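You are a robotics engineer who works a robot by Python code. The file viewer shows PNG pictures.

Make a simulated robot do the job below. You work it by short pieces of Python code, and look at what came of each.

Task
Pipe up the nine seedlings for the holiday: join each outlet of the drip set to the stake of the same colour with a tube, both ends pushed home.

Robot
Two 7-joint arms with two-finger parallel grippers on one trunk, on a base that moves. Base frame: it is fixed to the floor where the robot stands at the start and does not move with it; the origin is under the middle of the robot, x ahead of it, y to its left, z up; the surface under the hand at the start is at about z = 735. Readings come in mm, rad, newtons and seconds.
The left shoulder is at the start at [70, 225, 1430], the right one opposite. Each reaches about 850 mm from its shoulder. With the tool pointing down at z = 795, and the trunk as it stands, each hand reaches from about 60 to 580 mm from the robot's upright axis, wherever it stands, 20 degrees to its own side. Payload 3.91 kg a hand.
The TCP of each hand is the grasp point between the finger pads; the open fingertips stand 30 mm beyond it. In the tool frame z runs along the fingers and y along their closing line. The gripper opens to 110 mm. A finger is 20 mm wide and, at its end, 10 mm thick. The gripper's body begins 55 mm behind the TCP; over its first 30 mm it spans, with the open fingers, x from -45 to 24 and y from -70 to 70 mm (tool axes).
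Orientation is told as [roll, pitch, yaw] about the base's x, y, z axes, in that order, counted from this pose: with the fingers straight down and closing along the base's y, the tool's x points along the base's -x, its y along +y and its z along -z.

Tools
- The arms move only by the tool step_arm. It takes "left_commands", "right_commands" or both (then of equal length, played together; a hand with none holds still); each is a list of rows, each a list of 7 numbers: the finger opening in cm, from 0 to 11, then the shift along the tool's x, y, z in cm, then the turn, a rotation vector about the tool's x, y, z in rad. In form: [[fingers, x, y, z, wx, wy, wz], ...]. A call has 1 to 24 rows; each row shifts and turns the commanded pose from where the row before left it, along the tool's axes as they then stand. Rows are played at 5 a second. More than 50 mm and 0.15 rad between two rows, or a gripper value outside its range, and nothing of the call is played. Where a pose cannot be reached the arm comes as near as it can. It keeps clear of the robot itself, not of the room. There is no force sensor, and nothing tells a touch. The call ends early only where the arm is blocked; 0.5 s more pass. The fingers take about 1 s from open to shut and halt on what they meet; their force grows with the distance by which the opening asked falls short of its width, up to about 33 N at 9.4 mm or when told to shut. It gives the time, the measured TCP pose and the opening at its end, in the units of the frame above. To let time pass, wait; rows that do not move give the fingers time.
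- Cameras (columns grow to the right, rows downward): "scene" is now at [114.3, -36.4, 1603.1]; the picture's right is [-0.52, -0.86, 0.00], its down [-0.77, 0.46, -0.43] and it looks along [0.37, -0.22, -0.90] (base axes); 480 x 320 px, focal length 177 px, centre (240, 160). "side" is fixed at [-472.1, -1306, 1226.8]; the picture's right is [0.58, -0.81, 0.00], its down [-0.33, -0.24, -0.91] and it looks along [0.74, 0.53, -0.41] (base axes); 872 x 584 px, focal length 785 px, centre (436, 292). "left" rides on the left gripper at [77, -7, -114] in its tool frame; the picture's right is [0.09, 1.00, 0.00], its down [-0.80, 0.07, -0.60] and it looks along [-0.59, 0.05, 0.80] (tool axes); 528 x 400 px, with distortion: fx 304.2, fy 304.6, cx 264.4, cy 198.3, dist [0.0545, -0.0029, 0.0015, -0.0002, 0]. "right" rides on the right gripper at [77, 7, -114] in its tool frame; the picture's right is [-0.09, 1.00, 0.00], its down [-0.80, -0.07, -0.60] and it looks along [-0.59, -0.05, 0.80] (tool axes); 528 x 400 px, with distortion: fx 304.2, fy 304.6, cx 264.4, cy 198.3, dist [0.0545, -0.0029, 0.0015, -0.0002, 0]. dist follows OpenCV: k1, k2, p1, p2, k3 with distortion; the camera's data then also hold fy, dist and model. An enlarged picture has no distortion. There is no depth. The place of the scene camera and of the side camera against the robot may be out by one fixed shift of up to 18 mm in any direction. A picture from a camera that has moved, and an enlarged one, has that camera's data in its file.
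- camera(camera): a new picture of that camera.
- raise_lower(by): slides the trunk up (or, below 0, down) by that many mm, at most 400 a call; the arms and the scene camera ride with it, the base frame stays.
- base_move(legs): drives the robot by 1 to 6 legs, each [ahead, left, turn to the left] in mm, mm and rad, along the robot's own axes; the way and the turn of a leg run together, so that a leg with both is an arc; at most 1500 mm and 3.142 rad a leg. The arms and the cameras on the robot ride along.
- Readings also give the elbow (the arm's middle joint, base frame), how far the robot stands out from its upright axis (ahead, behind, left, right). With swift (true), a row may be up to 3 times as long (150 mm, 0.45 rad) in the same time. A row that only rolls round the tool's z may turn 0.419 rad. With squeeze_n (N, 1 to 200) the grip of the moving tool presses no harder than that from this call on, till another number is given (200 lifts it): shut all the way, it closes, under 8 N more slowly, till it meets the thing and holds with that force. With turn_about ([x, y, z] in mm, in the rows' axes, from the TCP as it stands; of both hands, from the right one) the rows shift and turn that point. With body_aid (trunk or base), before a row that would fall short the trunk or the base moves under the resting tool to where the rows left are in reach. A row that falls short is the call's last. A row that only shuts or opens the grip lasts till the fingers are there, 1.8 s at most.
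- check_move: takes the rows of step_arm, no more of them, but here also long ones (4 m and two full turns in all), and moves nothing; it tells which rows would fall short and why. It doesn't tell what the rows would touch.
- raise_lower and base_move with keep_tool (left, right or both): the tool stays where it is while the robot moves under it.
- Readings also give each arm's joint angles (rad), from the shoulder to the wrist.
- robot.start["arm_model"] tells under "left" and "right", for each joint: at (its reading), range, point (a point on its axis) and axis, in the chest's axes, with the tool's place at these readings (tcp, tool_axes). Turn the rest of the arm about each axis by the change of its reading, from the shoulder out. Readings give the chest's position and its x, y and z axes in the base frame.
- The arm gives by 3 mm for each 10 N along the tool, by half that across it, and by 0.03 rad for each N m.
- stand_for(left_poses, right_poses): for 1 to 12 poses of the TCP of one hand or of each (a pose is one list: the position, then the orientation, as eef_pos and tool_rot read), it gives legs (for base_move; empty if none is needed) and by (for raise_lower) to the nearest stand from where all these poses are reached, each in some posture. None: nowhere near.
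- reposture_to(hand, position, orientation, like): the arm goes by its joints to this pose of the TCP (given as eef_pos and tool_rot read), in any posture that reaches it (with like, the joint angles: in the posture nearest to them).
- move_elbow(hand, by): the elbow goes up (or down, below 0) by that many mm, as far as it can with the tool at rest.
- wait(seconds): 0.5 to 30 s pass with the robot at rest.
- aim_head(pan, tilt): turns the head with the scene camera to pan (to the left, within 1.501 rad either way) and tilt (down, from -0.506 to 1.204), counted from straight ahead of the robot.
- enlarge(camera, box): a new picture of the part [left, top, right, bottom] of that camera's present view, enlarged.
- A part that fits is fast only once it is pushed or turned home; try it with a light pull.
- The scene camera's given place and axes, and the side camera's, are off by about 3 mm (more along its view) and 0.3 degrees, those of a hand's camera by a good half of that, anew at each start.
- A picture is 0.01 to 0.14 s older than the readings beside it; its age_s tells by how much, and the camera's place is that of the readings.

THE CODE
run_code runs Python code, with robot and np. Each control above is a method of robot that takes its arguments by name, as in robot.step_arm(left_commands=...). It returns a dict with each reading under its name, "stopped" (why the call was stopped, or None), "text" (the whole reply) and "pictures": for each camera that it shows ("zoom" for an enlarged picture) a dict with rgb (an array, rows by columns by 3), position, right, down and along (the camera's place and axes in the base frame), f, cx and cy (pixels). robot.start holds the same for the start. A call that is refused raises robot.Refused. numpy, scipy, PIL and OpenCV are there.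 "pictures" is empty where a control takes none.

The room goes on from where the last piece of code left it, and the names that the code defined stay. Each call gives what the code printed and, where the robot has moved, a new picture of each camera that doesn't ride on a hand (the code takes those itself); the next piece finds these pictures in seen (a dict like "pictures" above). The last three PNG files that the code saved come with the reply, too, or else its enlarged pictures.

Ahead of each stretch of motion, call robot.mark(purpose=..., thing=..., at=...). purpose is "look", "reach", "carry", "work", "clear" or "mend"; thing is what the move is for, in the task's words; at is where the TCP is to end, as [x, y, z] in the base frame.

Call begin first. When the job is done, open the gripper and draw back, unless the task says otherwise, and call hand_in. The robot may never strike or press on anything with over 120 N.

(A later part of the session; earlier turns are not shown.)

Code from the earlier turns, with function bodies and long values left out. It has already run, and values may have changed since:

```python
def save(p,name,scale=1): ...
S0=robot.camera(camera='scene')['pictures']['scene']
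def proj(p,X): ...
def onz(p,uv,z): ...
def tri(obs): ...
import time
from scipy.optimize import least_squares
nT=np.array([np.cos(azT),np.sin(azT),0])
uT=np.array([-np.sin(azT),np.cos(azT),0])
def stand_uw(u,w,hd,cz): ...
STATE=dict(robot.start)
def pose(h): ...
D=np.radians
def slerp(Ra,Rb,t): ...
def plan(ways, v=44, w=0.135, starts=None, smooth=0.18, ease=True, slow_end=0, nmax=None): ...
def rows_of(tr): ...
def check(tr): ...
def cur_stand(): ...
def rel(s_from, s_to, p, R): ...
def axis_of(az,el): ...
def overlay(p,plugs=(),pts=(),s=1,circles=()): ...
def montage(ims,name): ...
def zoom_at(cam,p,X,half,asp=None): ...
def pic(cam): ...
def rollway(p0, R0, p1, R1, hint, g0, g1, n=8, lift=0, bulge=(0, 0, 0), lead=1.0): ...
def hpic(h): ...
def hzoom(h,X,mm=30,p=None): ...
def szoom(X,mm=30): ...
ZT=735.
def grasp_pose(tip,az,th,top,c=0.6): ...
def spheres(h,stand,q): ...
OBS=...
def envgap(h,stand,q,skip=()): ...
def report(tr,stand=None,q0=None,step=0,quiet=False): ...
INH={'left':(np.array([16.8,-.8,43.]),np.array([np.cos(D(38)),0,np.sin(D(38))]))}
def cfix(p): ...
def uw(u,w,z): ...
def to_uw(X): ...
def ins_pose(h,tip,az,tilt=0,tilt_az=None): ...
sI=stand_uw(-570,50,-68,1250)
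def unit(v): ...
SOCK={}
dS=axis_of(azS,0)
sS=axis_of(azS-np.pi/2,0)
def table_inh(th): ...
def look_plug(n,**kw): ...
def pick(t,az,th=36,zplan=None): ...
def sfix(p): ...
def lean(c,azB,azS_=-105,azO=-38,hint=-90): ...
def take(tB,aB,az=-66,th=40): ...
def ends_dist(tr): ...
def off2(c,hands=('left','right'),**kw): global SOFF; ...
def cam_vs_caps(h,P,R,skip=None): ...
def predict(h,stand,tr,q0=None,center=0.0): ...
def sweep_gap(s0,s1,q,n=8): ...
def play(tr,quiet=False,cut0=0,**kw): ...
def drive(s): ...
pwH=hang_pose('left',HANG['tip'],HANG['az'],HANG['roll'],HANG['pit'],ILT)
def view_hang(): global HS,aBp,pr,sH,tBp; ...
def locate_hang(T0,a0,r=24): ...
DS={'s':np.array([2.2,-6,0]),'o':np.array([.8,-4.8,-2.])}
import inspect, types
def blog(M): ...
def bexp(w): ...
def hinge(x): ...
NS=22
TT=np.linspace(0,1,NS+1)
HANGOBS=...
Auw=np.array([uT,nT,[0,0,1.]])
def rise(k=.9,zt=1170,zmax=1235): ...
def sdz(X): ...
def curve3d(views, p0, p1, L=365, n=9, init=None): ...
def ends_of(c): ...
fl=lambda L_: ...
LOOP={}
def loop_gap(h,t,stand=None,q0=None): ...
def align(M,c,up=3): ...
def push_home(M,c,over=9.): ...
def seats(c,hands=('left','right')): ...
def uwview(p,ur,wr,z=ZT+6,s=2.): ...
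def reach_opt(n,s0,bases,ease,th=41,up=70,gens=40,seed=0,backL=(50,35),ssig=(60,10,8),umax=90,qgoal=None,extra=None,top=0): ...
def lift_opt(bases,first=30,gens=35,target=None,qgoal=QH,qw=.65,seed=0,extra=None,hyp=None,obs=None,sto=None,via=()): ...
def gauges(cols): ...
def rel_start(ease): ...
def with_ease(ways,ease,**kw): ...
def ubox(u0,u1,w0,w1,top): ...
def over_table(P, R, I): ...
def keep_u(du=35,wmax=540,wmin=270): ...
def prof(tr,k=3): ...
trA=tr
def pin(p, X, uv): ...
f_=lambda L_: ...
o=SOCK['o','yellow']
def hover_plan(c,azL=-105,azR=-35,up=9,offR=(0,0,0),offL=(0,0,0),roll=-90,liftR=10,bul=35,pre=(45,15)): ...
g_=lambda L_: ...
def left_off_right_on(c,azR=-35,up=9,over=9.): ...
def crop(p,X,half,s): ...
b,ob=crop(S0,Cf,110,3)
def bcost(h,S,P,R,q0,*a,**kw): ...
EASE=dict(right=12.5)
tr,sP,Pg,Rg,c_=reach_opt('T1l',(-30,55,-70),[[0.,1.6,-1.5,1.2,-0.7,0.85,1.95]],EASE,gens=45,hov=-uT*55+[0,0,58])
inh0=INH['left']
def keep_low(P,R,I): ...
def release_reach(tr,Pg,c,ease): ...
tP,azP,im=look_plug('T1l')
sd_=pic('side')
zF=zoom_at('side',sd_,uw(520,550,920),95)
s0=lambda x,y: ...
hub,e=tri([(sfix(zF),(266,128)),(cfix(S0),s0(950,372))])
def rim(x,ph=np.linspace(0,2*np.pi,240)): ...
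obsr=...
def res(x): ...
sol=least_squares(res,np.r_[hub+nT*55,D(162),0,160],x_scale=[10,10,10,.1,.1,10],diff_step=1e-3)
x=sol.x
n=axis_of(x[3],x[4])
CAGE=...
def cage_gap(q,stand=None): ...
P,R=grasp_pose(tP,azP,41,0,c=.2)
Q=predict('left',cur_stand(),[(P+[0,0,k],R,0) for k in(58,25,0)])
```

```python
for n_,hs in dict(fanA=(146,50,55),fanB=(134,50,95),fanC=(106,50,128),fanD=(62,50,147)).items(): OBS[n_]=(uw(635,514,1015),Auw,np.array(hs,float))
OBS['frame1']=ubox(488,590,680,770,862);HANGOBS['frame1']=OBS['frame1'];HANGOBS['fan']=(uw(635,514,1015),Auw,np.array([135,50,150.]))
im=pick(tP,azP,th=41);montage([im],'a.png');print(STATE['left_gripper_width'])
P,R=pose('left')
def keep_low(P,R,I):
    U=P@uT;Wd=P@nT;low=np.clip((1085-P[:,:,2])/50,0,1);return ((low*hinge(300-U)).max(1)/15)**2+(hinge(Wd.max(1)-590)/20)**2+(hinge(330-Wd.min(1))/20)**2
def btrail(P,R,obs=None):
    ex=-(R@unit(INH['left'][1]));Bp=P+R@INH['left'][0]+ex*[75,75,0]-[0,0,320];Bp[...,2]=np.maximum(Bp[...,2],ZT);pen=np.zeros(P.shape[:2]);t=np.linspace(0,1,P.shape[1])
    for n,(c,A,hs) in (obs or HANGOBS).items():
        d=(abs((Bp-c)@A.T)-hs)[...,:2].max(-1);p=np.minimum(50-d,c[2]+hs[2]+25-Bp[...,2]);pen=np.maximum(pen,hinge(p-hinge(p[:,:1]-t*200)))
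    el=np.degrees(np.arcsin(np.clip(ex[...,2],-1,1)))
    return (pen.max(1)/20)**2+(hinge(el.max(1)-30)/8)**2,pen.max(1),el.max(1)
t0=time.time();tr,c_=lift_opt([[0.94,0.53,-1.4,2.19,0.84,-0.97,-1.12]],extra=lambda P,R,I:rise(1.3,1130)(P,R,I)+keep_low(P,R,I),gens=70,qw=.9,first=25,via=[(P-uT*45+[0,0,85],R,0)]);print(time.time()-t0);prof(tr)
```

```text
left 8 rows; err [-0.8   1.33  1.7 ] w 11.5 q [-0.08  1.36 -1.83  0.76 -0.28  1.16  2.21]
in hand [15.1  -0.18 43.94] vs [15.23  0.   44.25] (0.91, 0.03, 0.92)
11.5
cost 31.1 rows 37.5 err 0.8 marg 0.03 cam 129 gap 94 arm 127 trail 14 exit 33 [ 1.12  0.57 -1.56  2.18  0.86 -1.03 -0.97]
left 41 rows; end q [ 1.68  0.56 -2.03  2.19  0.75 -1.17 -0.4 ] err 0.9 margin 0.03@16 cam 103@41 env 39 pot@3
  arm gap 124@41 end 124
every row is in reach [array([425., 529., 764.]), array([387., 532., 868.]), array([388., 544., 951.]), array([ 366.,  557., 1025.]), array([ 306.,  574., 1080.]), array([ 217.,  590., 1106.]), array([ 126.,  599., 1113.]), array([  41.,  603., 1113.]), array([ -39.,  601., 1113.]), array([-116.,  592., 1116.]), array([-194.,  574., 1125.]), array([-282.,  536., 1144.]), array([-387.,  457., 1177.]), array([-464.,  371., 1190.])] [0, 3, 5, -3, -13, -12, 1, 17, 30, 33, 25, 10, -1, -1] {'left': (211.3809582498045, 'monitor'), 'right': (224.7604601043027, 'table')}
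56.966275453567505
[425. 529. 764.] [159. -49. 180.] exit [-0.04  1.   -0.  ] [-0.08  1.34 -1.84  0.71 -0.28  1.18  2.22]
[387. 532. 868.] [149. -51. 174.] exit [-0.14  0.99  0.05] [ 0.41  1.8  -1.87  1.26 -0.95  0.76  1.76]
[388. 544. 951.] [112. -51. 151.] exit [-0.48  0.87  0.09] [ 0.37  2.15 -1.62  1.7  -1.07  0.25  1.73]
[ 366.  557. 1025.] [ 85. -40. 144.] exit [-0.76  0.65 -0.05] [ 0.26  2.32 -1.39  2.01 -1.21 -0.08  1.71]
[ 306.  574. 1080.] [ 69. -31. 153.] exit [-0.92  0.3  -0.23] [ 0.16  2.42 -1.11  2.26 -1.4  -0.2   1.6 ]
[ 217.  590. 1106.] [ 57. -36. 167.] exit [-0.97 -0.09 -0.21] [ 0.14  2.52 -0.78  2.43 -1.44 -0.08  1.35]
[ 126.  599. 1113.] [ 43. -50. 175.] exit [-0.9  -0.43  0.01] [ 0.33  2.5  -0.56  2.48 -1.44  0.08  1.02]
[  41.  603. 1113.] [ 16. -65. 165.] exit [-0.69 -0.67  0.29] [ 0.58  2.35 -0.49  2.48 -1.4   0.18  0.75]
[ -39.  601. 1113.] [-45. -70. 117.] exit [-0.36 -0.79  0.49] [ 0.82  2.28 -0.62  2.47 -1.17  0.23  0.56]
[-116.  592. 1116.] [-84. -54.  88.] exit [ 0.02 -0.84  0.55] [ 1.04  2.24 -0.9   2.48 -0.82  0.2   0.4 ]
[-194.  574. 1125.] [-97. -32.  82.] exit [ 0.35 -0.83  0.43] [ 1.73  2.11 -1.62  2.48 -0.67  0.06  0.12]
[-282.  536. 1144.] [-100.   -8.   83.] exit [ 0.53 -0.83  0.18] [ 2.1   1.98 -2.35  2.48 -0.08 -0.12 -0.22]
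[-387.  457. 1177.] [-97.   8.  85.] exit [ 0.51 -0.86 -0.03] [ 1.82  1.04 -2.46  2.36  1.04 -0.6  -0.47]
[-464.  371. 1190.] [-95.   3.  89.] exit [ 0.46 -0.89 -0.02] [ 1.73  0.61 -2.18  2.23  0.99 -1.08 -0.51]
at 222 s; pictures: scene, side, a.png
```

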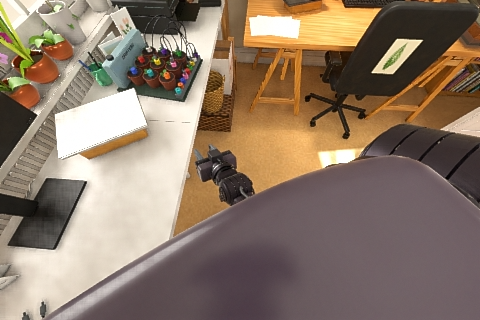

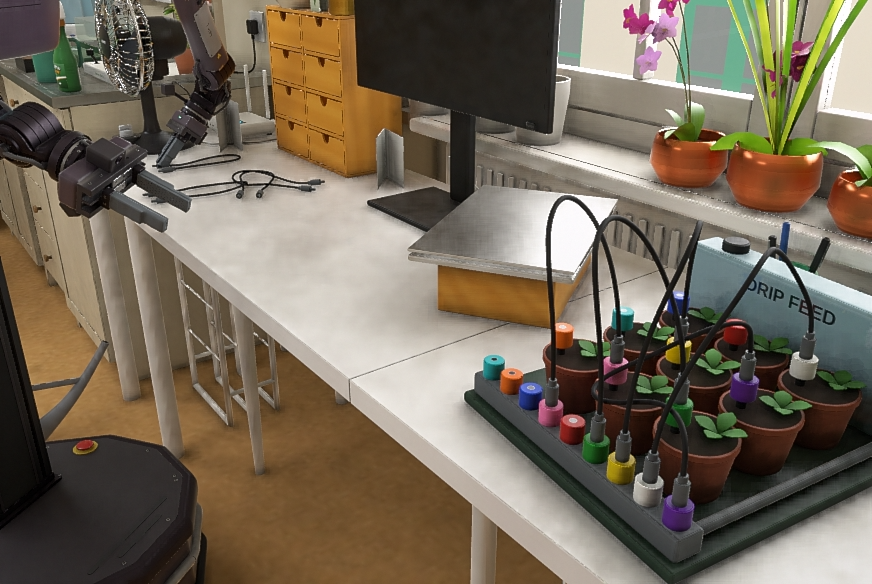

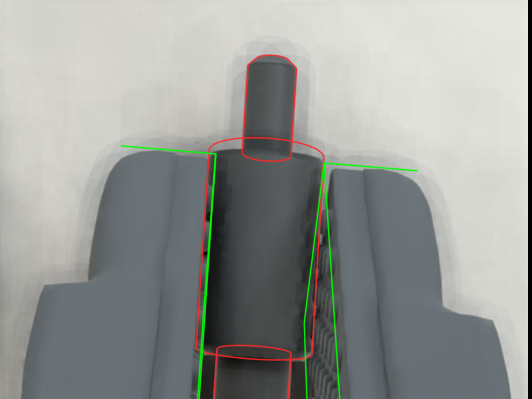

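```python
c,A,hs=OBS['pot'];cor=[c+A.T@(hs*[i,j,k]) for i in(-1,1) for j in(-1,) for k in(-1,0,1)]
montage([overlay(S0,pts=cor,s=2.5)],'a.png')
sA2=stand_uw(-121.63,30.64,-67.8,1252.4)
def reuse(t,s_old,start,end,skip=0):
    cs=cur_stand();T=[rel(s_old,cs,p,R) for p,R,g in t[skip:]];idx=np.linspace(0,len(T)-1,NS+1);P0=[];R0_=[]
    for x_ in idx:
        i=min(int(x_),len(T)-2);f=x_-i;P0.append(T[i][0]*(1-f)+T[i+1][0]*f);R0_.append(slerp(T[i][1],T[i+1][1],f))
    P0=np.array(P0);R0_=np.array(R0_);w0=(1-TT[:,None])**2;w1=TT[:,None]**2
    return P0+w0*(start[0]-P0[0])+w1*(end[0]-P0[-1]),bexp(w0*blog(start[1]@R0_[0].T)+w1*blog(end[1]@R0_[-1].T))@R0_
src=inspect.getsource(lift_opt).replace("""        W=aerway(p0,R,*end,*b,0,0,n=NS,lift=100) if len(b)==2 else jointway('left',cs,q0,np.array(b),0,0,end,(p0,R),n=NS,lift=60)
        P0,R0_=dense_of((p0,R),W)""","""        if isinstance(b,dict): P0,R0_=reuse(b['t'],b['s'],(p0,R),end,b.get('skip',0))
        else: P0,R0_=dense_of((p0,R),aerway(p0,R,*end,*b,0,0,n=NS,lift=100) if len(b)==2 else jointway('left',cs,q0,np.array(b),0,0,end,(p0,R),n=NS,lift=60))""").replace("np.zeros(15),SIG,gens","np.zeros(15),SIG*(.45 if isinstance(b,dict) else 1),gens")
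open('lift_opt_src.py','w').write(src);exec(compile(src,'lift_opt_src.py','exec'))
P,R=pose('left');t0=time.time();tr,c_=lift_opt([dict(t=trA['left'],s=sA2,skip=3)],extra=lambda P,R,I:rise(1.3,1130)(P,R,I)+keep_low(P,R,I),gens=60,qw=.9,first=25,via=[(P-uT*45+[0,0,75],R,0)]);print(time.time()-t0);prof(tr)
```

```text
cost 22.2 rows 46.8 err 0.0 marg 0.18 cam 126 gap 54 arm 127 trail 15 exit 29 [ 1.18  0.57 -1.61  2.18  0.87 -1.04 -0.92]
left 50 rows; end q [ 1.19  0.57 -1.62  2.18  0.87 -1.04 -0.91] err 0.1 margin 0.17@43 cam 124@1 env 40 frame1@0
  arm gap 121@50 end 121
every row is in reach [array([425., 529., 764.]), array([380., 530., 839.]), array([373., 531., 850.]), array([367., 532., 861.]), array([360., 533., 878.]), array([354., 533., 902.]), array([348., 534., 934.]), array([342., 536., 971.]), array([ 331.,  540., 1011.]), array([ 300.,  544., 1051.]), array([ 234.,  547., 1084.]), array([ 130.,  549., 1111.]), array([  -2.,  550., 1136.]), array([-138.,  543., 1156.]), array([-271.,  520., 1173.]), array([-393.,  461., 1188.]), array([-467.,  372., 1192.])] [0, 5, 18, 26, 28, 25, 21, 19, 22, 27, 26, 15, 3, -4, -5, -3, 0] {'left': (221.21506050789753, 'monitor'), 'right': (224.7604601043027, 'table')}
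49.25710606575012
[425. 529. 764.] [159. -49. 180.] exit [-0.04  1.   -0.  ] [-0.08  1.34 -1.84  0.71 -0.28  1.18  2.22]
[380. 530. 839.] [ 153.  -54. -178.] exit [-0.18  0.98  0.09] [ 0.39  1.77 -1.92  1.27 -0.74  0.79  1.8 ]
[373. 531. 850.] [ 131.  -67. -179.] exit [-0.5   0.81  0.31] [ 0.41  2.   -1.91  1.61 -0.54  0.41  1.62]
[367. 532. 861.] [ 88. -74. 159.] exit [-0.75  0.5   0.44] [ 0.38  2.14 -1.96  1.84 -0.28  0.1   1.33]
[360. 533. 878.] [ 38. -72. 132.] exit [-0.88  0.1   0.47] [ 0.34  2.23 -2.07  1.99  0.04 -0.12  0.92]
[354. 533. 902.] [ 10. -66. 126.] exit [-0.85 -0.31  0.42] [ 0.31  2.27 -2.22  2.06  0.4  -0.18  0.44]
[348. 534. 934.] [-10. -62. 130.] exit [-0.67 -0.65  0.36] [ 0.28  2.29 -2.34  2.05  0.69 -0.07 -0.01]
[342. 536. 971.] [-31. -62. 135.] exit [-0.36 -0.87  0.33] [ 0.2   2.33 -2.38  2.    0.88  0.17 -0.35]
[ 331.  540. 1011.] [-59. -64. 131.] exit [ 0.03 -0.93  0.38] [ 0.11  2.35 -2.35  1.9   1.01  0.48 -0.55]
[ 300.  544. 1051.] [-98. -62. 111.] exit [ 0.42 -0.79  0.45] [ 0.04  2.37 -2.25  1.77  1.13  0.85 -0.59]
[ 234.  547. 1084.] [-128.  -47.   95.] exit [ 0.72 -0.54  0.43] [ 0.17  2.39 -2.08  1.69  1.26  1.27 -0.37]
[ 130.  549. 1111.] [-137.  -24.   90.] exit [ 0.89 -0.37  0.27] [ 0.7   2.39 -1.92  1.78  1.17  1.62  0.07]
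[  -2.  550. 1136.] [-133.   -1.   87.] exit [ 0.91 -0.41  0.05] [ 0.97  2.28 -1.91  2.    1.02  1.38  0.2 ]
[-138.  543. 1156.] [-122.   13.   83.] exit [ 0.82 -0.57 -0.06] [ 0.96  2.05 -1.86  2.23  0.94  0.86  0.04]
[-271.  520. 1173.] [-108.   19.   80.] exit [ 0.66 -0.74 -0.09] [ 1.03  1.67 -1.8   2.35  0.89  0.24 -0.24]
[-393.  461. 1188.] [-98.  16.  81.] exit [ 0.52 -0.85 -0.06] [ 1.1   1.13 -1.71  2.31  0.92 -0.4  -0.58]
[-467.  372. 1192.] [-95.   4.  87.] exit [ 0.47 -0.89 -0.01] [ 1.16  0.69 -1.63  2.23  0.89 -0.91 -0.86]
at 222 s; pictures: scene, side, a.png
```

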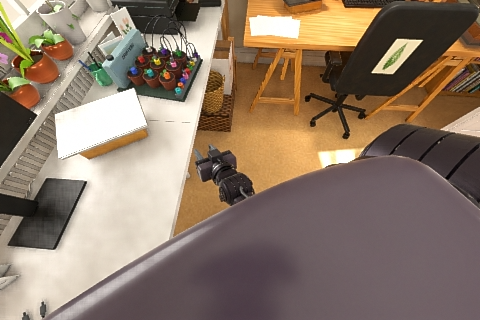

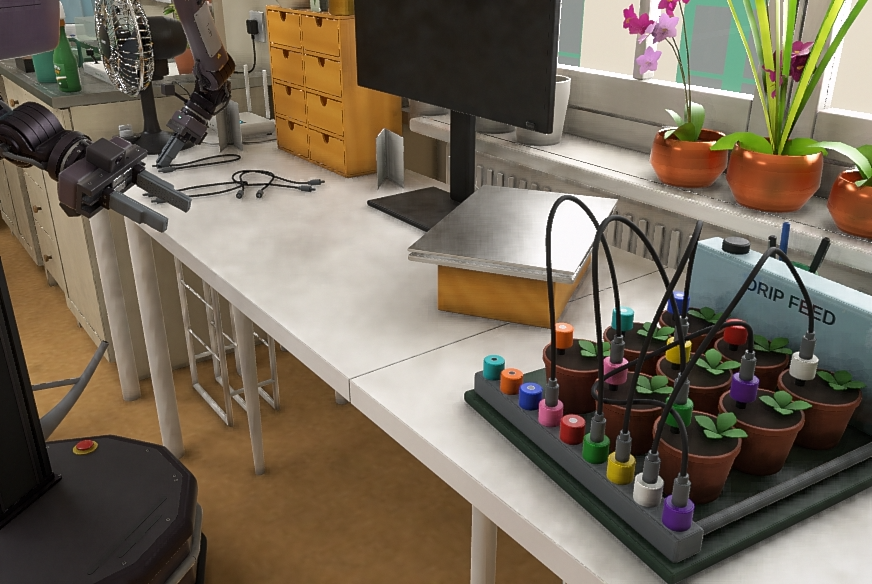

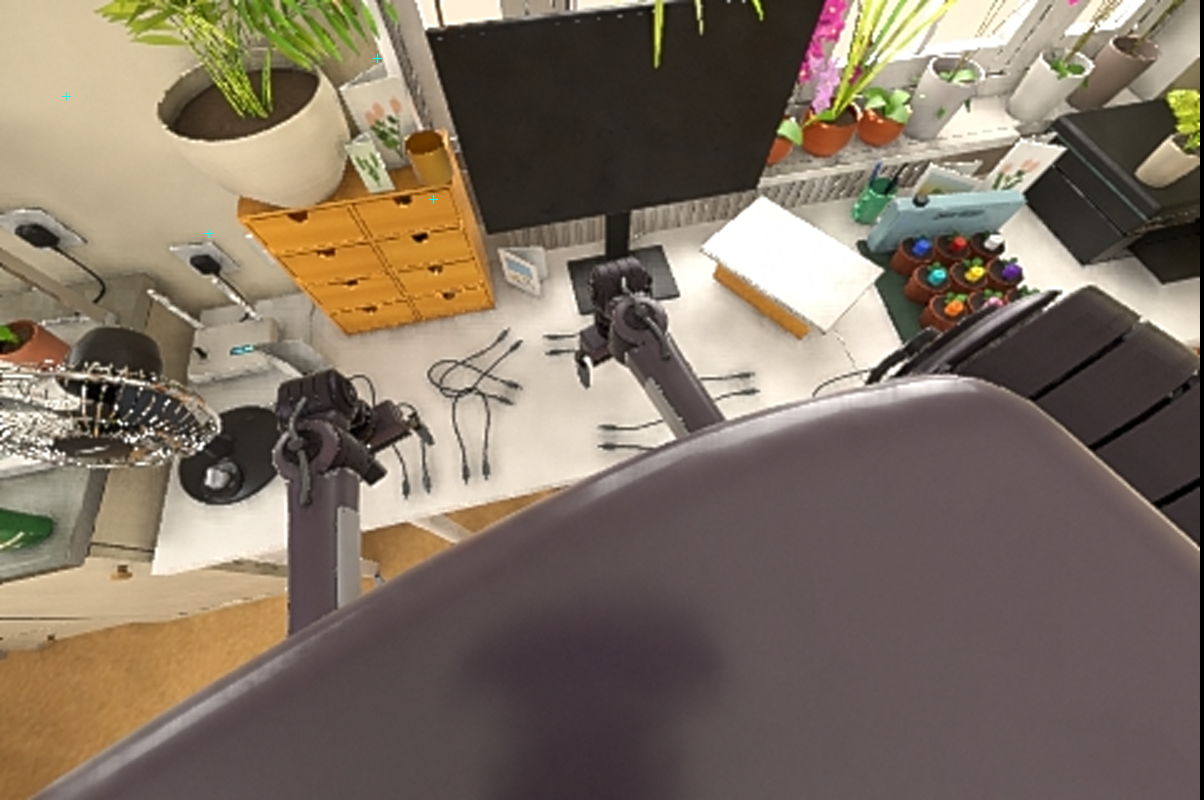

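```python
def squeeze_rows(t,n):
    idx=np.linspace(0,len(t)-1,n+1);o=[]
    for x_ in idx:
        i=min(int(x_),len(t)-2);f=x_-i;o.append((t[i][0]*(1-f)+t[i+1][0]*f,slerp(t[i][1],t[i+1][1],f),t[i][2]*(1-f)+t[i+1][2]*f))
    r=np.array(rows_of(o));print('max step',np.linalg.norm(r[:,1:4],axis=1).max(),np.linalg.norm(r[:,4:],axis=1).max());return o
tr={'left':squeeze_rows(tr['left'],48)};r=np.array(rows_of(tr['left']));assert np.linalg.norm(r[:,1:4],axis=1).max()<4.99 and np.linalg.norm(r[:,4:],axis=1).max()<.1499
trB=tr;sB2=cur_stand()
robot.mark(purpose='carry',thing='tube to the drip set',at=[float(v) for v in pwH[0]])
play({'left':tr['left'][:25]});zz=szoom(uw(280,560,830),170);print(predict('left',cur_stand(),tr['left'][24:])[:,7:11].round(2)[::4]);save(zz,'b.png')
```

```text
max step 4.751050990880447 0.14768827810878304
left 24 rows; err [-1.68 -1.    1.68] w 11.5 q [-0.06  2.26 -2.35  1.84  1.25  0.51 -0.52]
[[  0.     0.     0.23 178.32]
 [  0.     0.     0.03 181.01]
 [  0.     0.     0.14 170.75]
 [  0.03   0.     0.31 182.25]
 [  0.07   0.     0.17 175.82]
 [  0.05   0.     0.22 145.82]
 [  0.     0.     0.33 132.07]]
at 228 s; pictures: scene, side, b.png
```

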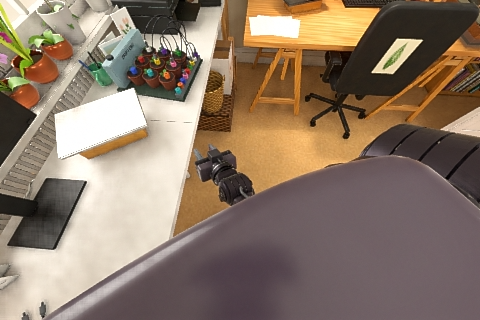

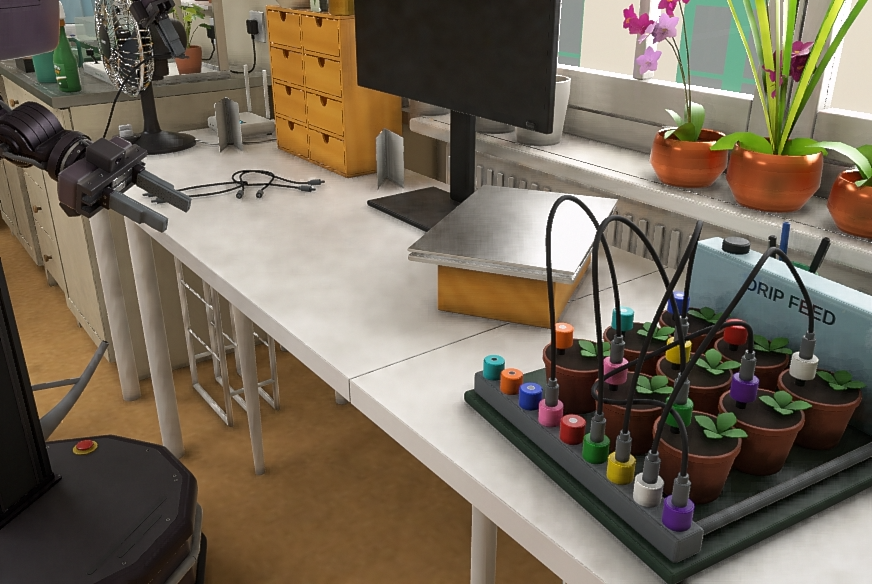

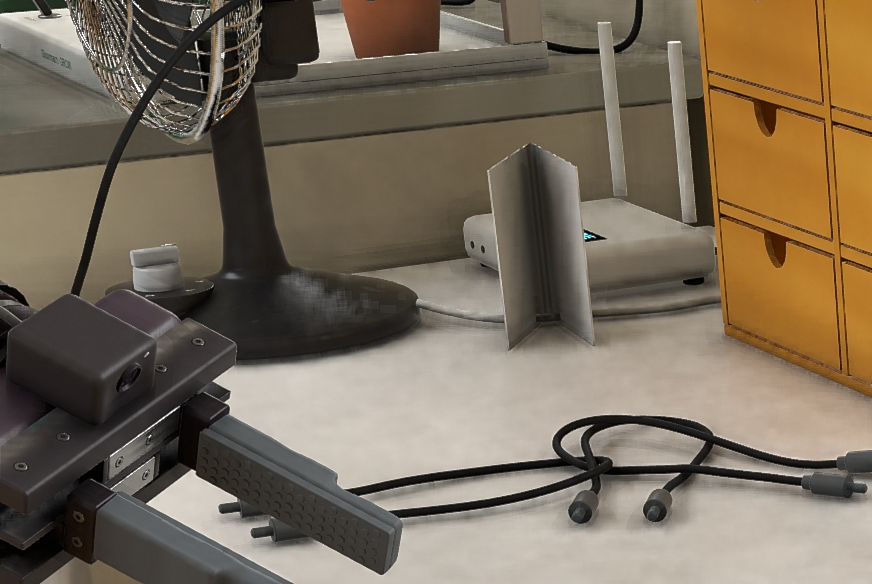

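```python
rest={'left':tr['left'][24:]};c_=check(rest);q=report(rest);print(c_)
if c_=='every row is in reach' and q['info']['left'][3]>35:
    play(rest);print(sweep_gap(cur_stand(),sI,{h:np.array(STATE[h+'_joint angles']) for h in('left','right')}));drive(sI);view_hang()
```

```text
left 24 rows; end q [ 1.04  0.55 -1.48  2.19  0.85 -1.01 -1.04] err 0.1 margin 0.03@4 cam 132@24 env 55 pot@9
  arm gap 113@24 end 113
every row is in reach
left 24 rows; err [-4.26  0.65  0.2 ] w 11.5 q [ 1.18  0.56 -1.62  2.19  0.9  -1.05 -0.96]
{'left': (223.4083317353544, 'monitor'), 'right': (224.02419789143798, 'table')}
base None [-566.86   50.65 1249.7 ] -67.9 t 269.4
at 270 s; pictures: scene, side, a.png
```

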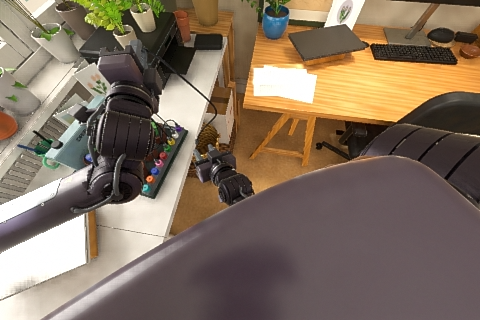

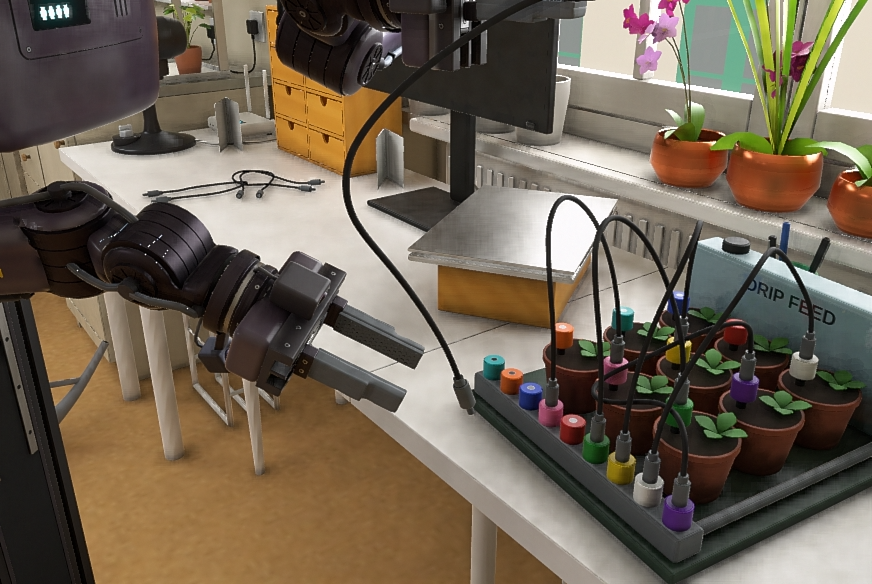

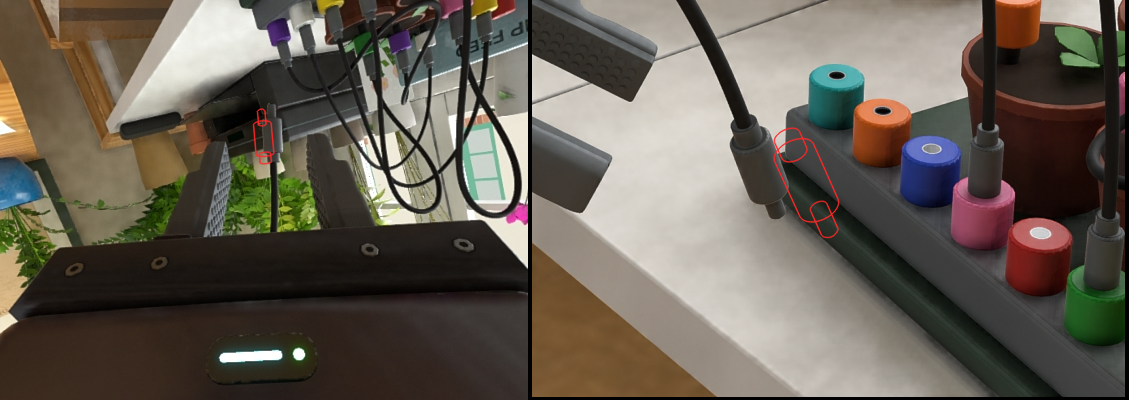

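```python
tB,aB=locate_hang(tBp+uT*5-nT*8,aBp)
Cc=SOCK['s','pink']+[0,0,70]+sS*20;vs=szoom(Cc,150);hp=hpic('right');vr=hzoom('right',Cc,150,p=hp)
save(vs,'b.png');montage([overlay(vr,pts=[SOCK['s','pink'],SOCK['o','pink']+[0,0,28],SOCK['s','yellow']+[0,0,28]],s=1.6)],'c.png')
for azB in(-95,-80,-65): print(lean('red',azB))
```

```text
coarse 0.92
coarse 0.91
(0.6, 2.0, 38.1)
B [-979.38  309.14  871.71] [-0.04  0.33 -0.94] miss [-0.58 -0.12 -0.85] (((0.89, 0.11, 0.99), (0.95, 0.12, 1.0)), (None, 0.14, 0.99), (None, 0.11, 1.0), 61)
B [-979.44  309.17  871.7 ] [-0.04  0.33 -0.94] miss [-0.62 -0.13 -0.92] (((0.99, 0.14, 1.0), (1.0, 0.12, 1.0)), (None, 0.14, 1.0), (None, 0.12, 1.0), 61)
moved 0.06
red azB -95: right -4..42 apex (  40, -16,z965)
red azB -80: right -4..27 apex (  25, -18,z970)
red azB -65: right -4..10 apex (   7, -20,z973)
at 270 s; pictures: a.png, b.png, c.png
```

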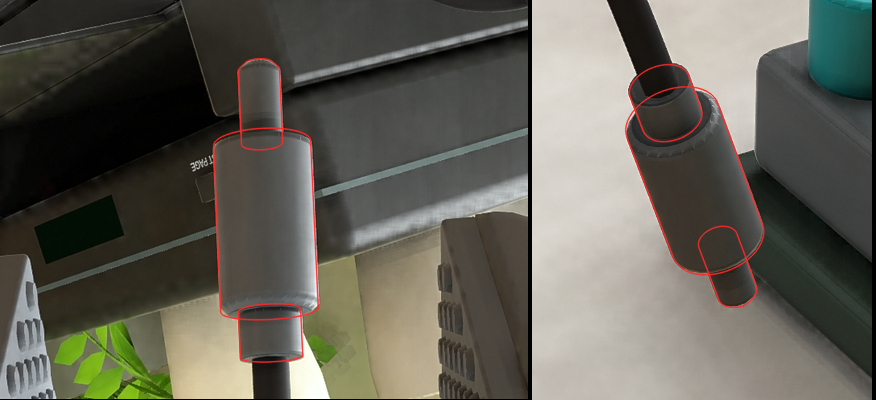

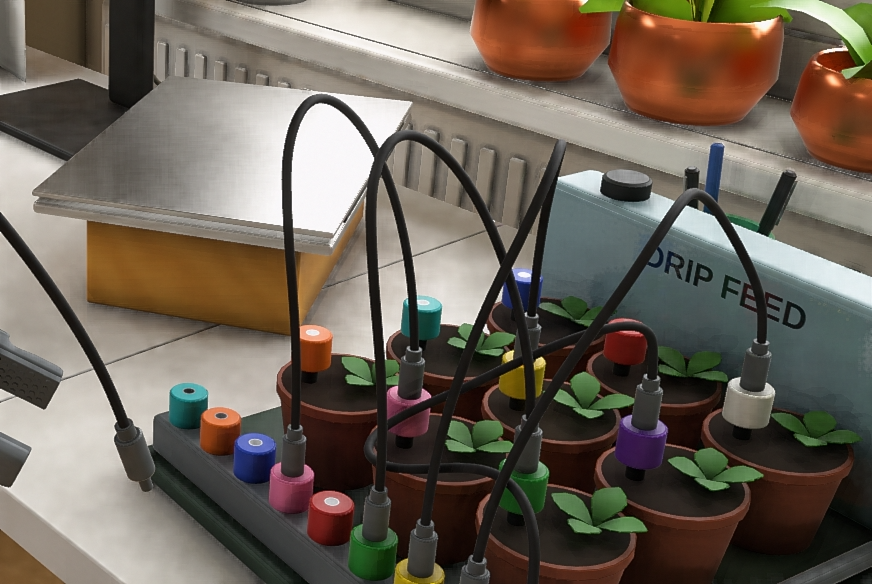

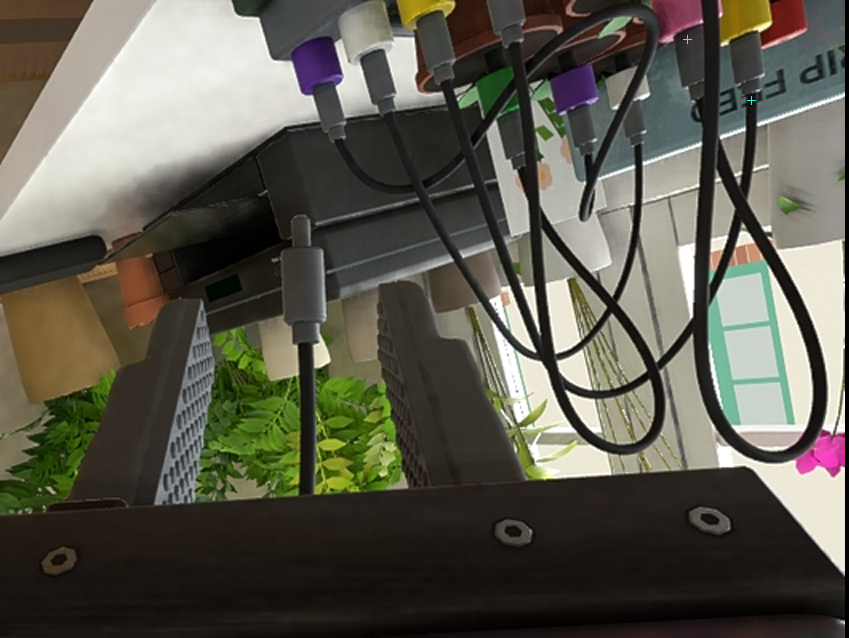

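```python
h_=lambda L_:[(x/1.6,y/1.6) for x,y in L_];vr2=pin(vr,SOCK['s','yellow']+[0,0,28],h_([(750,94)])[0])
LOOP['pink']=curve3d([(vs,[(294,400),(293,300),(287,180),(295,125),(321,100),(355,125),(385,175),(405,240),(413,320)]),(vr2,h_([(710,10),(710,150),(703,300),(705,380),(730,435),(780,455),(815,425),(818,360),(785,270),(740,185),(712,130)]))],*ends_of('pink'))
LOOP['green']=curve3d([(vs,[(379,450),(378,350),(372,220),(380,165),(410,137),(450,165),(490,230),(520,310),(531,400)]),(vr2,h_([(515,60),(530,170),(538,280),(548,370),(575,425),(615,447),(650,430),(657,385),(620,315),(560,240),(530,195)]))],*ends_of('green'))
LOOP['yellow']=curve3d([(vs,[(430,490),(455,390),(490,290),(530,210),(560,147),(550,200),(537,280)]),(vr2,h_([(452,110),(480,190),(520,290),(550,365),(600,392),(650,378),(700,310),(738,220),(751,130)]))],*ends_of('yellow'))
LOOP['purple']=LOOP['purple']+[0,0,-6]
for c in('pink','green','yellow'): print(c,[tuple(sdz(x).astype(int).tolist()) for x in LOOP[c][::16]])
montage(take(tB,aB,-80),'a.png');print(STATE['right_gripper_width'])
INH['left']=(np.array([15.6,.2,44.1]),np.array([np.cos(D(34.5)),0,np.sin(D(34.5))]))
tr,q,c_=hover_plan('red',azL=-105,up=9,bul=nT*25+[0,0,50],pre=(45,15))
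```

```text
fit 1.7 L 367
fit 2.3 L 369
fit 2.2 L 381
pink [(-105, 0, 823), (-100, -5, 860), (-101, -9, 896), (-112, -8, 939), (-116, -7, 982), (-105, -4, 1008), (-85, 3, 1005), (-73, 18, 979), (-76, 37, 942), (-79, 51, 906)]
green [(-35, 0, 823), (-33, -6, 863), (-32, -12, 889), (-37, -8, 907), (-50, -2, 938), (-60, 1, 975), (-52, 3, 1001), (-32, 6, 1007), (-9, 17, 986), (3, 41, 927)]
yellow [(0, 0, 823), (-1, 8, 884), (0, 24, 946), (0, 44, 984), (-15, 71, 998), (-37, 98, 990), (-49, 113, 966), (-56, 115, 950), (-64, 114, 943), (-74, 129, 913)]
approach [-12.95   5.5   46.64]
right 6 rows; err [-3.07 -0.11  3.91] w 11.4 q [-0.46 -0.11 -0.59  2.07  0.72 -0.41 -0.09]
in hand [18.88  0.2  39.96] vs [19.29  0.   40.4 ] (0.89, 0.1, 1.0)
11.4
left 16 rows; end q [ 0.8   0.71 -0.9   1.1  -0.58  0.06  0.85] err 0.0 margin 0.31@2 cam 119@2 env 23 tank@16
right 16 rows; end q [ 0.01 -0.12 -0.41  1.59 -0.08 -0.79 -0.13] err 0.1 margin 0.28@16 cam 123@13 env 72 pots@16
  arm gap 95@0 end 167
every row is in reach 289 288
[(array([  10.,  -62., 1190.]), array([ -26., -142.,  872.])), (array([  -1.,  -16., 1174.]), array([ -31., -128.,  869.])), (array([ -16.,   41., 1145.]), array([ -37., -110.,  863.])), (array([ -32.,   92., 1106.]), array([-44., -92., 856.])), (array([ -47.,  137., 1059.]), array([-50., -74., 846.])), (array([ -63.,  176., 1002.]), array([-56., -56., 835.])), (array([-78., 210., 938.]), array([-62., -38., 822.])), (array([-82., 230., 876.]), array([-66., -14., 809.])), (array([-73., 232., 849.]), array([-66.,   4., 802.]))]
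{'green': (103, 7, 162), 'purple': (100, 16, 100), 'pink': (71, 7, 112), 'yellow': (54, 10, 55)} {'green': (2, 16, 2), 'purple': (-2, 16, -2), 'pink': (9, 16, 9), 'yellow': (36, 16, 36)} (67.7, ('s', 'blue'))
at 272 s; pictures: scene, side, a.png
```

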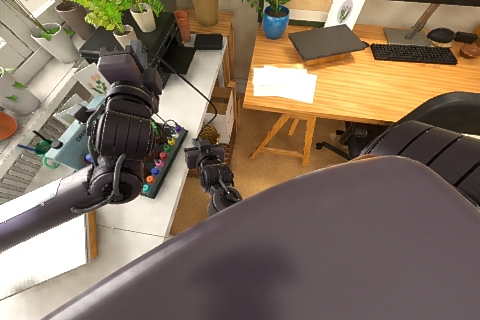

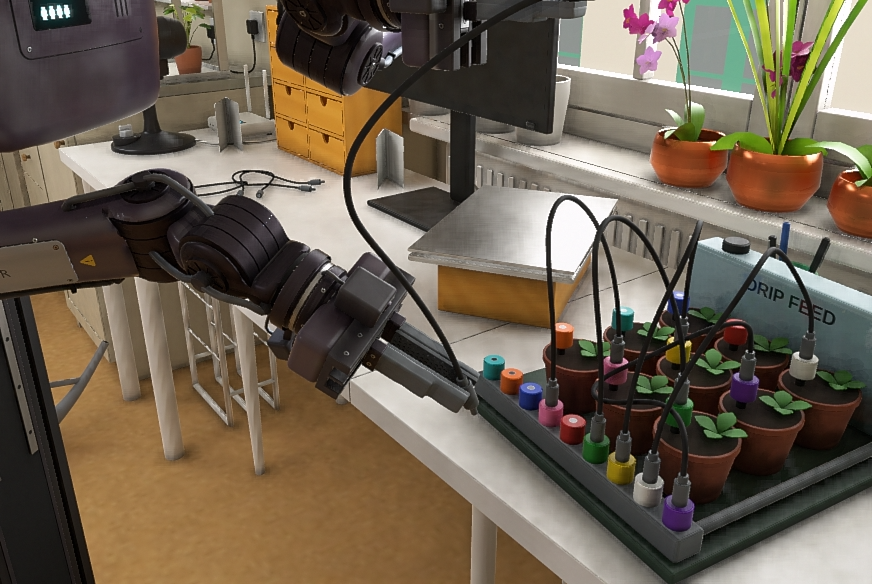

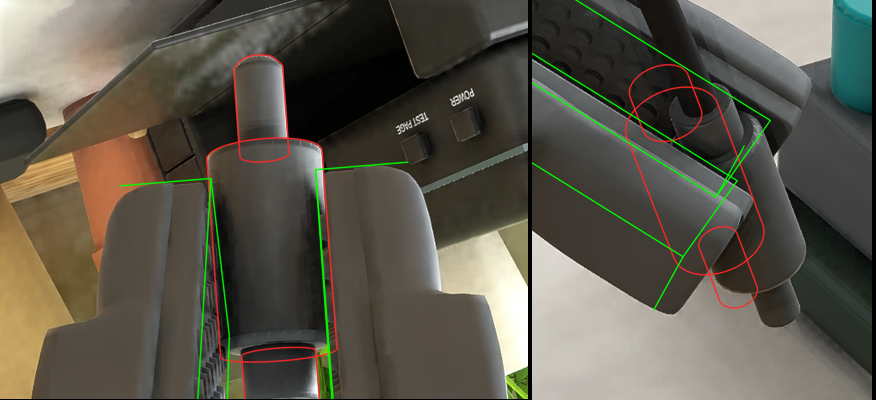

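```python
X=curve3d([(vs,[(533,540),(528,500),(500,473),(450,469),(400,468),(375,460),(369,443),(385,422),(430,400),(490,378),(550,350),(610,328),(640,327),(652,350)]),(vr2,h_([(345,160),(375,185),(410,188),(450,168),(490,115),(520,80),(570,40),(620,12),(648,15),(650,50),(625,120),(598,185),(585,217),(589,170)]))],*ends_of('purple'),n=11,init=np.array([LOOP['purple'][i] for i in(25,42,60,78,96,114,134)]))
LOOP['purple']=X;print([tuple(sdz(x).astype(int).tolist()) for x in X[30:110:5]])
sc_=pic('scene');vc=cfix(zoom_at('scene',sc_,SOCK['o','red']+dS*20,27));hp=hpic('right');v2=hzoom('right',SOCK['o','red']+[0,0,30],45,p=hp)
montage([overlay(vc,pts=list(X[30:110:5]),s=2),overlay(v2,pts=list(X[30:110:5]),s=1.6)],'a.png')
def sdw(s_,d_,z_): return np.r_[(o+sS*s_+dS*d_)[:2],z_]
```

```text
fit 1.5 L 378
[(22, 17, 860), (12, 16, 856), (2, 13, 852), (-7, 9, 848), (-16, 5, 845), (-26, 2, 841), (-35, 1, 838), (-44, 3, 835), (-53, 8, 833), (-61, 14, 831), (-67, 21, 830), (-71, 27, 830), (-73, 34, 832), (-72, 41, 835), (-68, 49, 840), (-62, 58, 847)]
at 272 s; pictures: a.png
```

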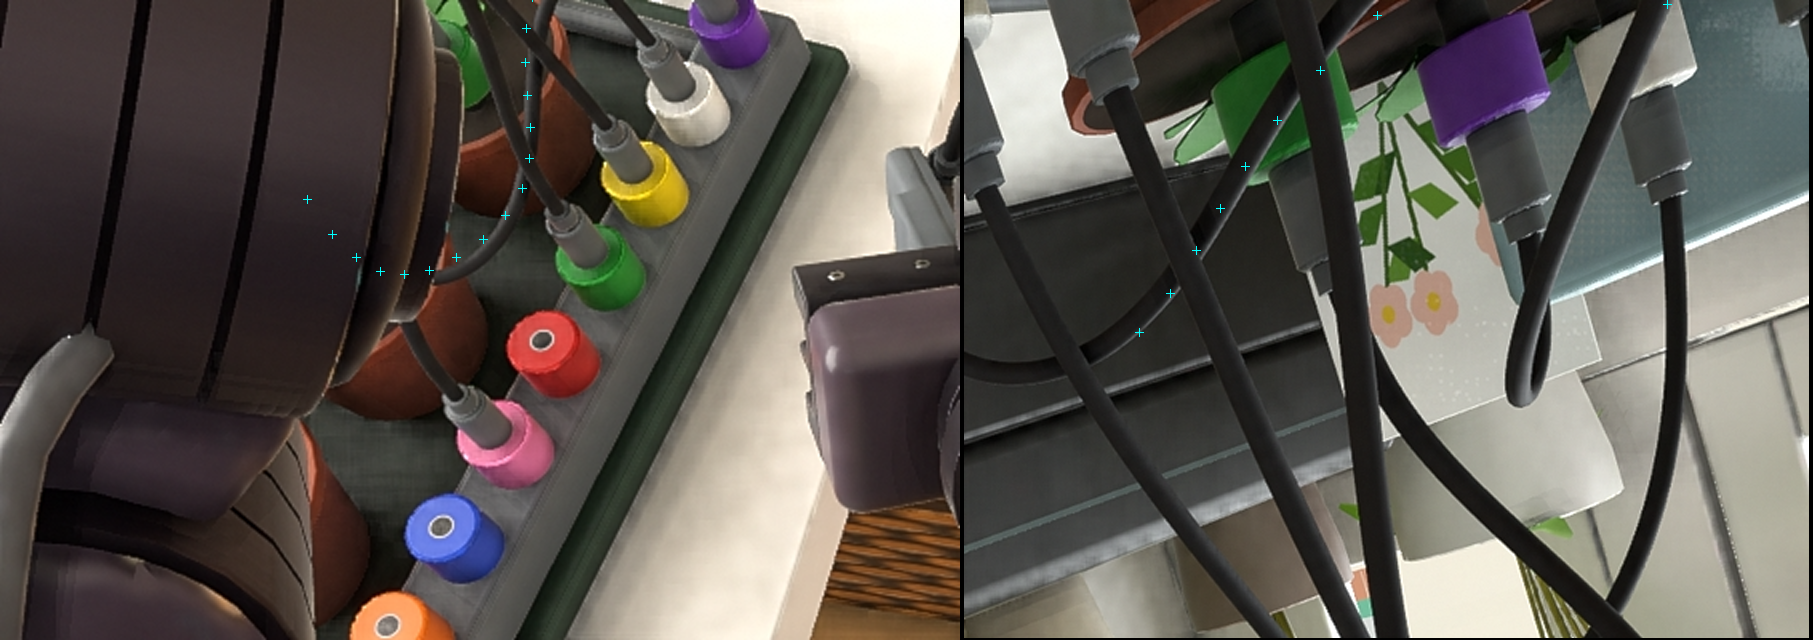

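```python
def hover_via(c,viaL,viaR,azL=-105,azR=-35,up=9,offR=(0,0,0),roll=-90,lead=1.):
    Pl,Rl=ins_pose('left',SOCK['s',c]+DS['s']+[0,0,up],D(azL));Pr,Rr=ins_pose('right',SOCK['o',c]+DS['o']+[0,0,up]+offR,D(azR));W={}
    for h,via,Pe,Re,ro,k in(('left',viaL,Pl,Rl,roll,'s'),('right',viaR,Pr,Rr,0,'o')):
        Rs=[w[1] for w in rollway(*pose(h),Pe,Re,D(ro),0,0,n=len(via),lead=lead)];W[h]=[(sdw(*v)+DS[k]-R@INH[h][0],R,0) for v,R in zip(via,Rs)]+[(Pe,Re,0)]
    tr=plan(W,v=40,slow_end=1.5,smooth=.3);q=report(tr);c_=check(tr);print(c_[:300],max(ends_dist(tr)),ends_dist(tr)[0])
    print([(tuple(sdz(a[0]+a[1]@INH['left'][0]).astype(int).tolist()),tuple(sdz(b[0]+b[1]@INH['right'][0]).astype(int).tolist())) for a,b in list(zip(tr['left'],tr['right']))[::2]]);print(loop_gap('left',tr['left']),loop_gap('right',tr['right']),cam_vs_caps('left',Pl-[0,0,up+10.6],Rl));return tr,q,c_
tr,q,c_=hover_via('red',[(-45,-15,1178),(-76,50,1145),(-84,115,1090),(-88,170,1025),(-90,205,955),(-90,222,895)],[(-55,-125,868),(-72,-105,860),(-75,-85,850),(-74,-65,838),(-72,-45,826),(-70,-25,814)])
Pl,Rl=tr['left'][-1][:2];Q=predict('left',cur_stand(),[(Pl-[0,0,20],Rl,0)],q['left']);print(envgap('left',cur_stand(),Q[0,:7],('pots',)))
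```

```text
left 16 rows; end q [ 0.83  0.73 -0.97  1.1  -0.54  0.08  0.89] err 0.0 margin 0.20@3 cam 117@2 env 23 tank@16
right 16 rows; end q [ 0.   -0.14 -0.4   1.59 -0.07 -0.79 -0.15] err 0.0 margin 0.27@16 cam 123@13 env 72 pots@16
  arm gap 95@0 end 167
every row is in reach 296 288
[((10, -62, 1190), (-26, -142, 872)), ((-24, -25, 1180), (-43, -127, 868)), ((-58, 32, 1155), (-62, -109, 861)), ((-74, 92, 1113), (-70, -90, 852)), ((-80, 145, 1059), (-71, -72, 842)), ((-83, 188, 997), (-69, -54, 831)), ((-84, 215, 935), (-68, -35, 820)), ((-79, 229, 876), (-66, -11, 808)), ((-73, 232, 849), (-66, 4, 802))]
{'green': (117, 6, 162), 'purple': (100, 16, 100), 'pink': (94, 8, 112), 'yellow': (55, 16, 55)} {'green': (2, 16, 2), 'purple': (-4, 16, -4), 'pink': (9, 16, 9), 'yellow': (36, 16, 36)} (67.7, ('s', 'blue'))
(13.184920328996213, 'tank')
at 272 s; pictures: scene, side
```

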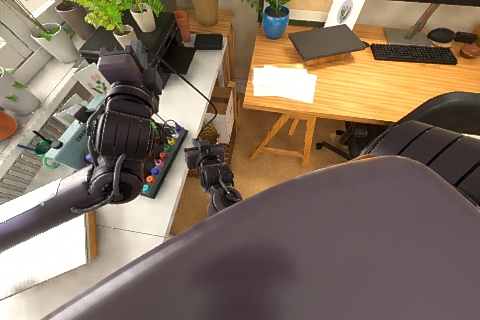

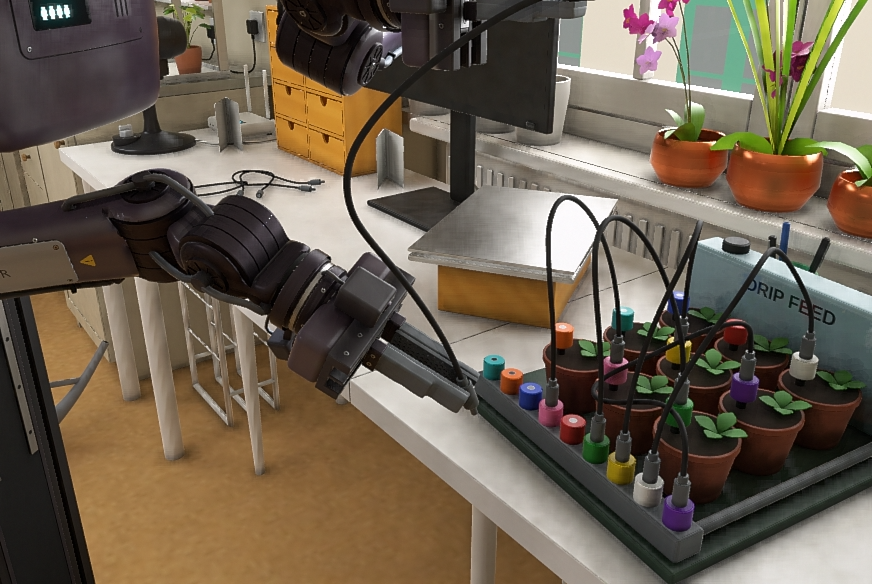

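```python
tr,q,c_=hover_via('red',[(-45,-15,1178),(-76,50,1145),(-84,115,1090),(-88,170,1025),(-90,205,955),(-90,220,895)],[(-55,-125,868),(-72,-105,860),(-75,-85,850),(-74,-65,838),(-72,-45,826),(-70,-25,814)],azL=-97)
Pl,Rl=tr['left'][-1][:2];Q=predict('left',cur_stand(),[(Pl-[0,0,20],Rl,0)],q['left']);g=envgap('left',cur_stand(),Q[0,:7],('pots',));print(g)
if c_=='every row is in reach' and g[0]>17 and q['info']['left'][1]>.12:
    robot.mark(purpose='carry',thing='tube to the red stake and outlet',at=[float(v) for v in Pl]);play(tr);time.sleep(.6)
    M=off2('red');save(szoom(SOCK['s','pink']+[0,0,60],150),'b.png')
```

```text
left 16 rows; end q [ 0.74  0.74 -0.9   1.22 -0.46 -0.1   0.97] err 0.0 margin 0.20@3 cam 116@3 env 30 pots@16
right 16 rows; end q [ 0.   -0.14 -0.4   1.59 -0.07 -0.79 -0.15] err 0.0 margin 0.27@16 cam 123@13 env 72 pots@16
  arm gap 95@0 end 154
every row is in reach 296 288
[((10, -62, 1190), (-26, -142, 872)), ((-24, -25, 1180), (-43, -127, 868)), ((-58, 31, 1156), (-62, -109, 861)), ((-74, 91, 1113), (-70, -90, 852)), ((-80, 145, 1059), (-71, -72, 842)), ((-83, 188, 997), (-69, -54, 831)), ((-84, 214, 935), (-68, -35, 820)), ((-79, 228, 876), (-66, -11, 808)), ((-73, 232, 849), (-66, 4, 802))]
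{'green': (117, 6, 151), 'purple': (97, 16, 97), 'pink': (88, 8, 98), 'yellow': (44, 16, 44)} {'green': (2, 16, 2), 'purple': (-4, 16, -4), 'pink': (9, 16, 9), 'yellow': (36, 16, 36)} (54.4, ('s', 'teal'))
(26.69703916498878, 'tank')
left 16 rows; err [-0.34 -0.64  1.07] w 11.5 q [ 0.74  0.77 -0.92  1.26 -0.45 -0.11  0.99]
right 16 rows; err [-2.31 -3.25  2.35] w 11.4 q [-0.01 -0.14 -0.39  1.61 -0.08 -0.79 -0.15]
left ('s', 'red') to mouth [  1.79   1.47 -11.86] miss 0.02 lean [0.21 0.12] inh [15.57  0.57 43.95] th 34.5 
   mouth-SOCK [ 3.08 -8.3  -1.31] side moved [ 0.02 -0.06  0.01] soff [ 0.02  8.9  -0.13] (None, 0.13, 0.94) (0.8, 0.11, 0.93) (0.95, 0.03, 0.21) (None, 0.04, -0.06)
right ('o', 'red') to mouth [-3.16  5.74 -7.28] miss 0.09 lean [0.44 0.1 ] inh [18.9   0.18 40.02] th 40.2 
   mouth-SOCK [-2.45 -2.31 -0.93] side moved [ 0.01 -0.02  0.  ] soff [0.33 1.35 2.53] (None, 0.06, 1.0) (0.98, 0.02, 1.0) (0.76, 0.04, -0.24) (None, 0.09, 0.04)
at 276 s; pictures: scene, side, a.png, b.png
```

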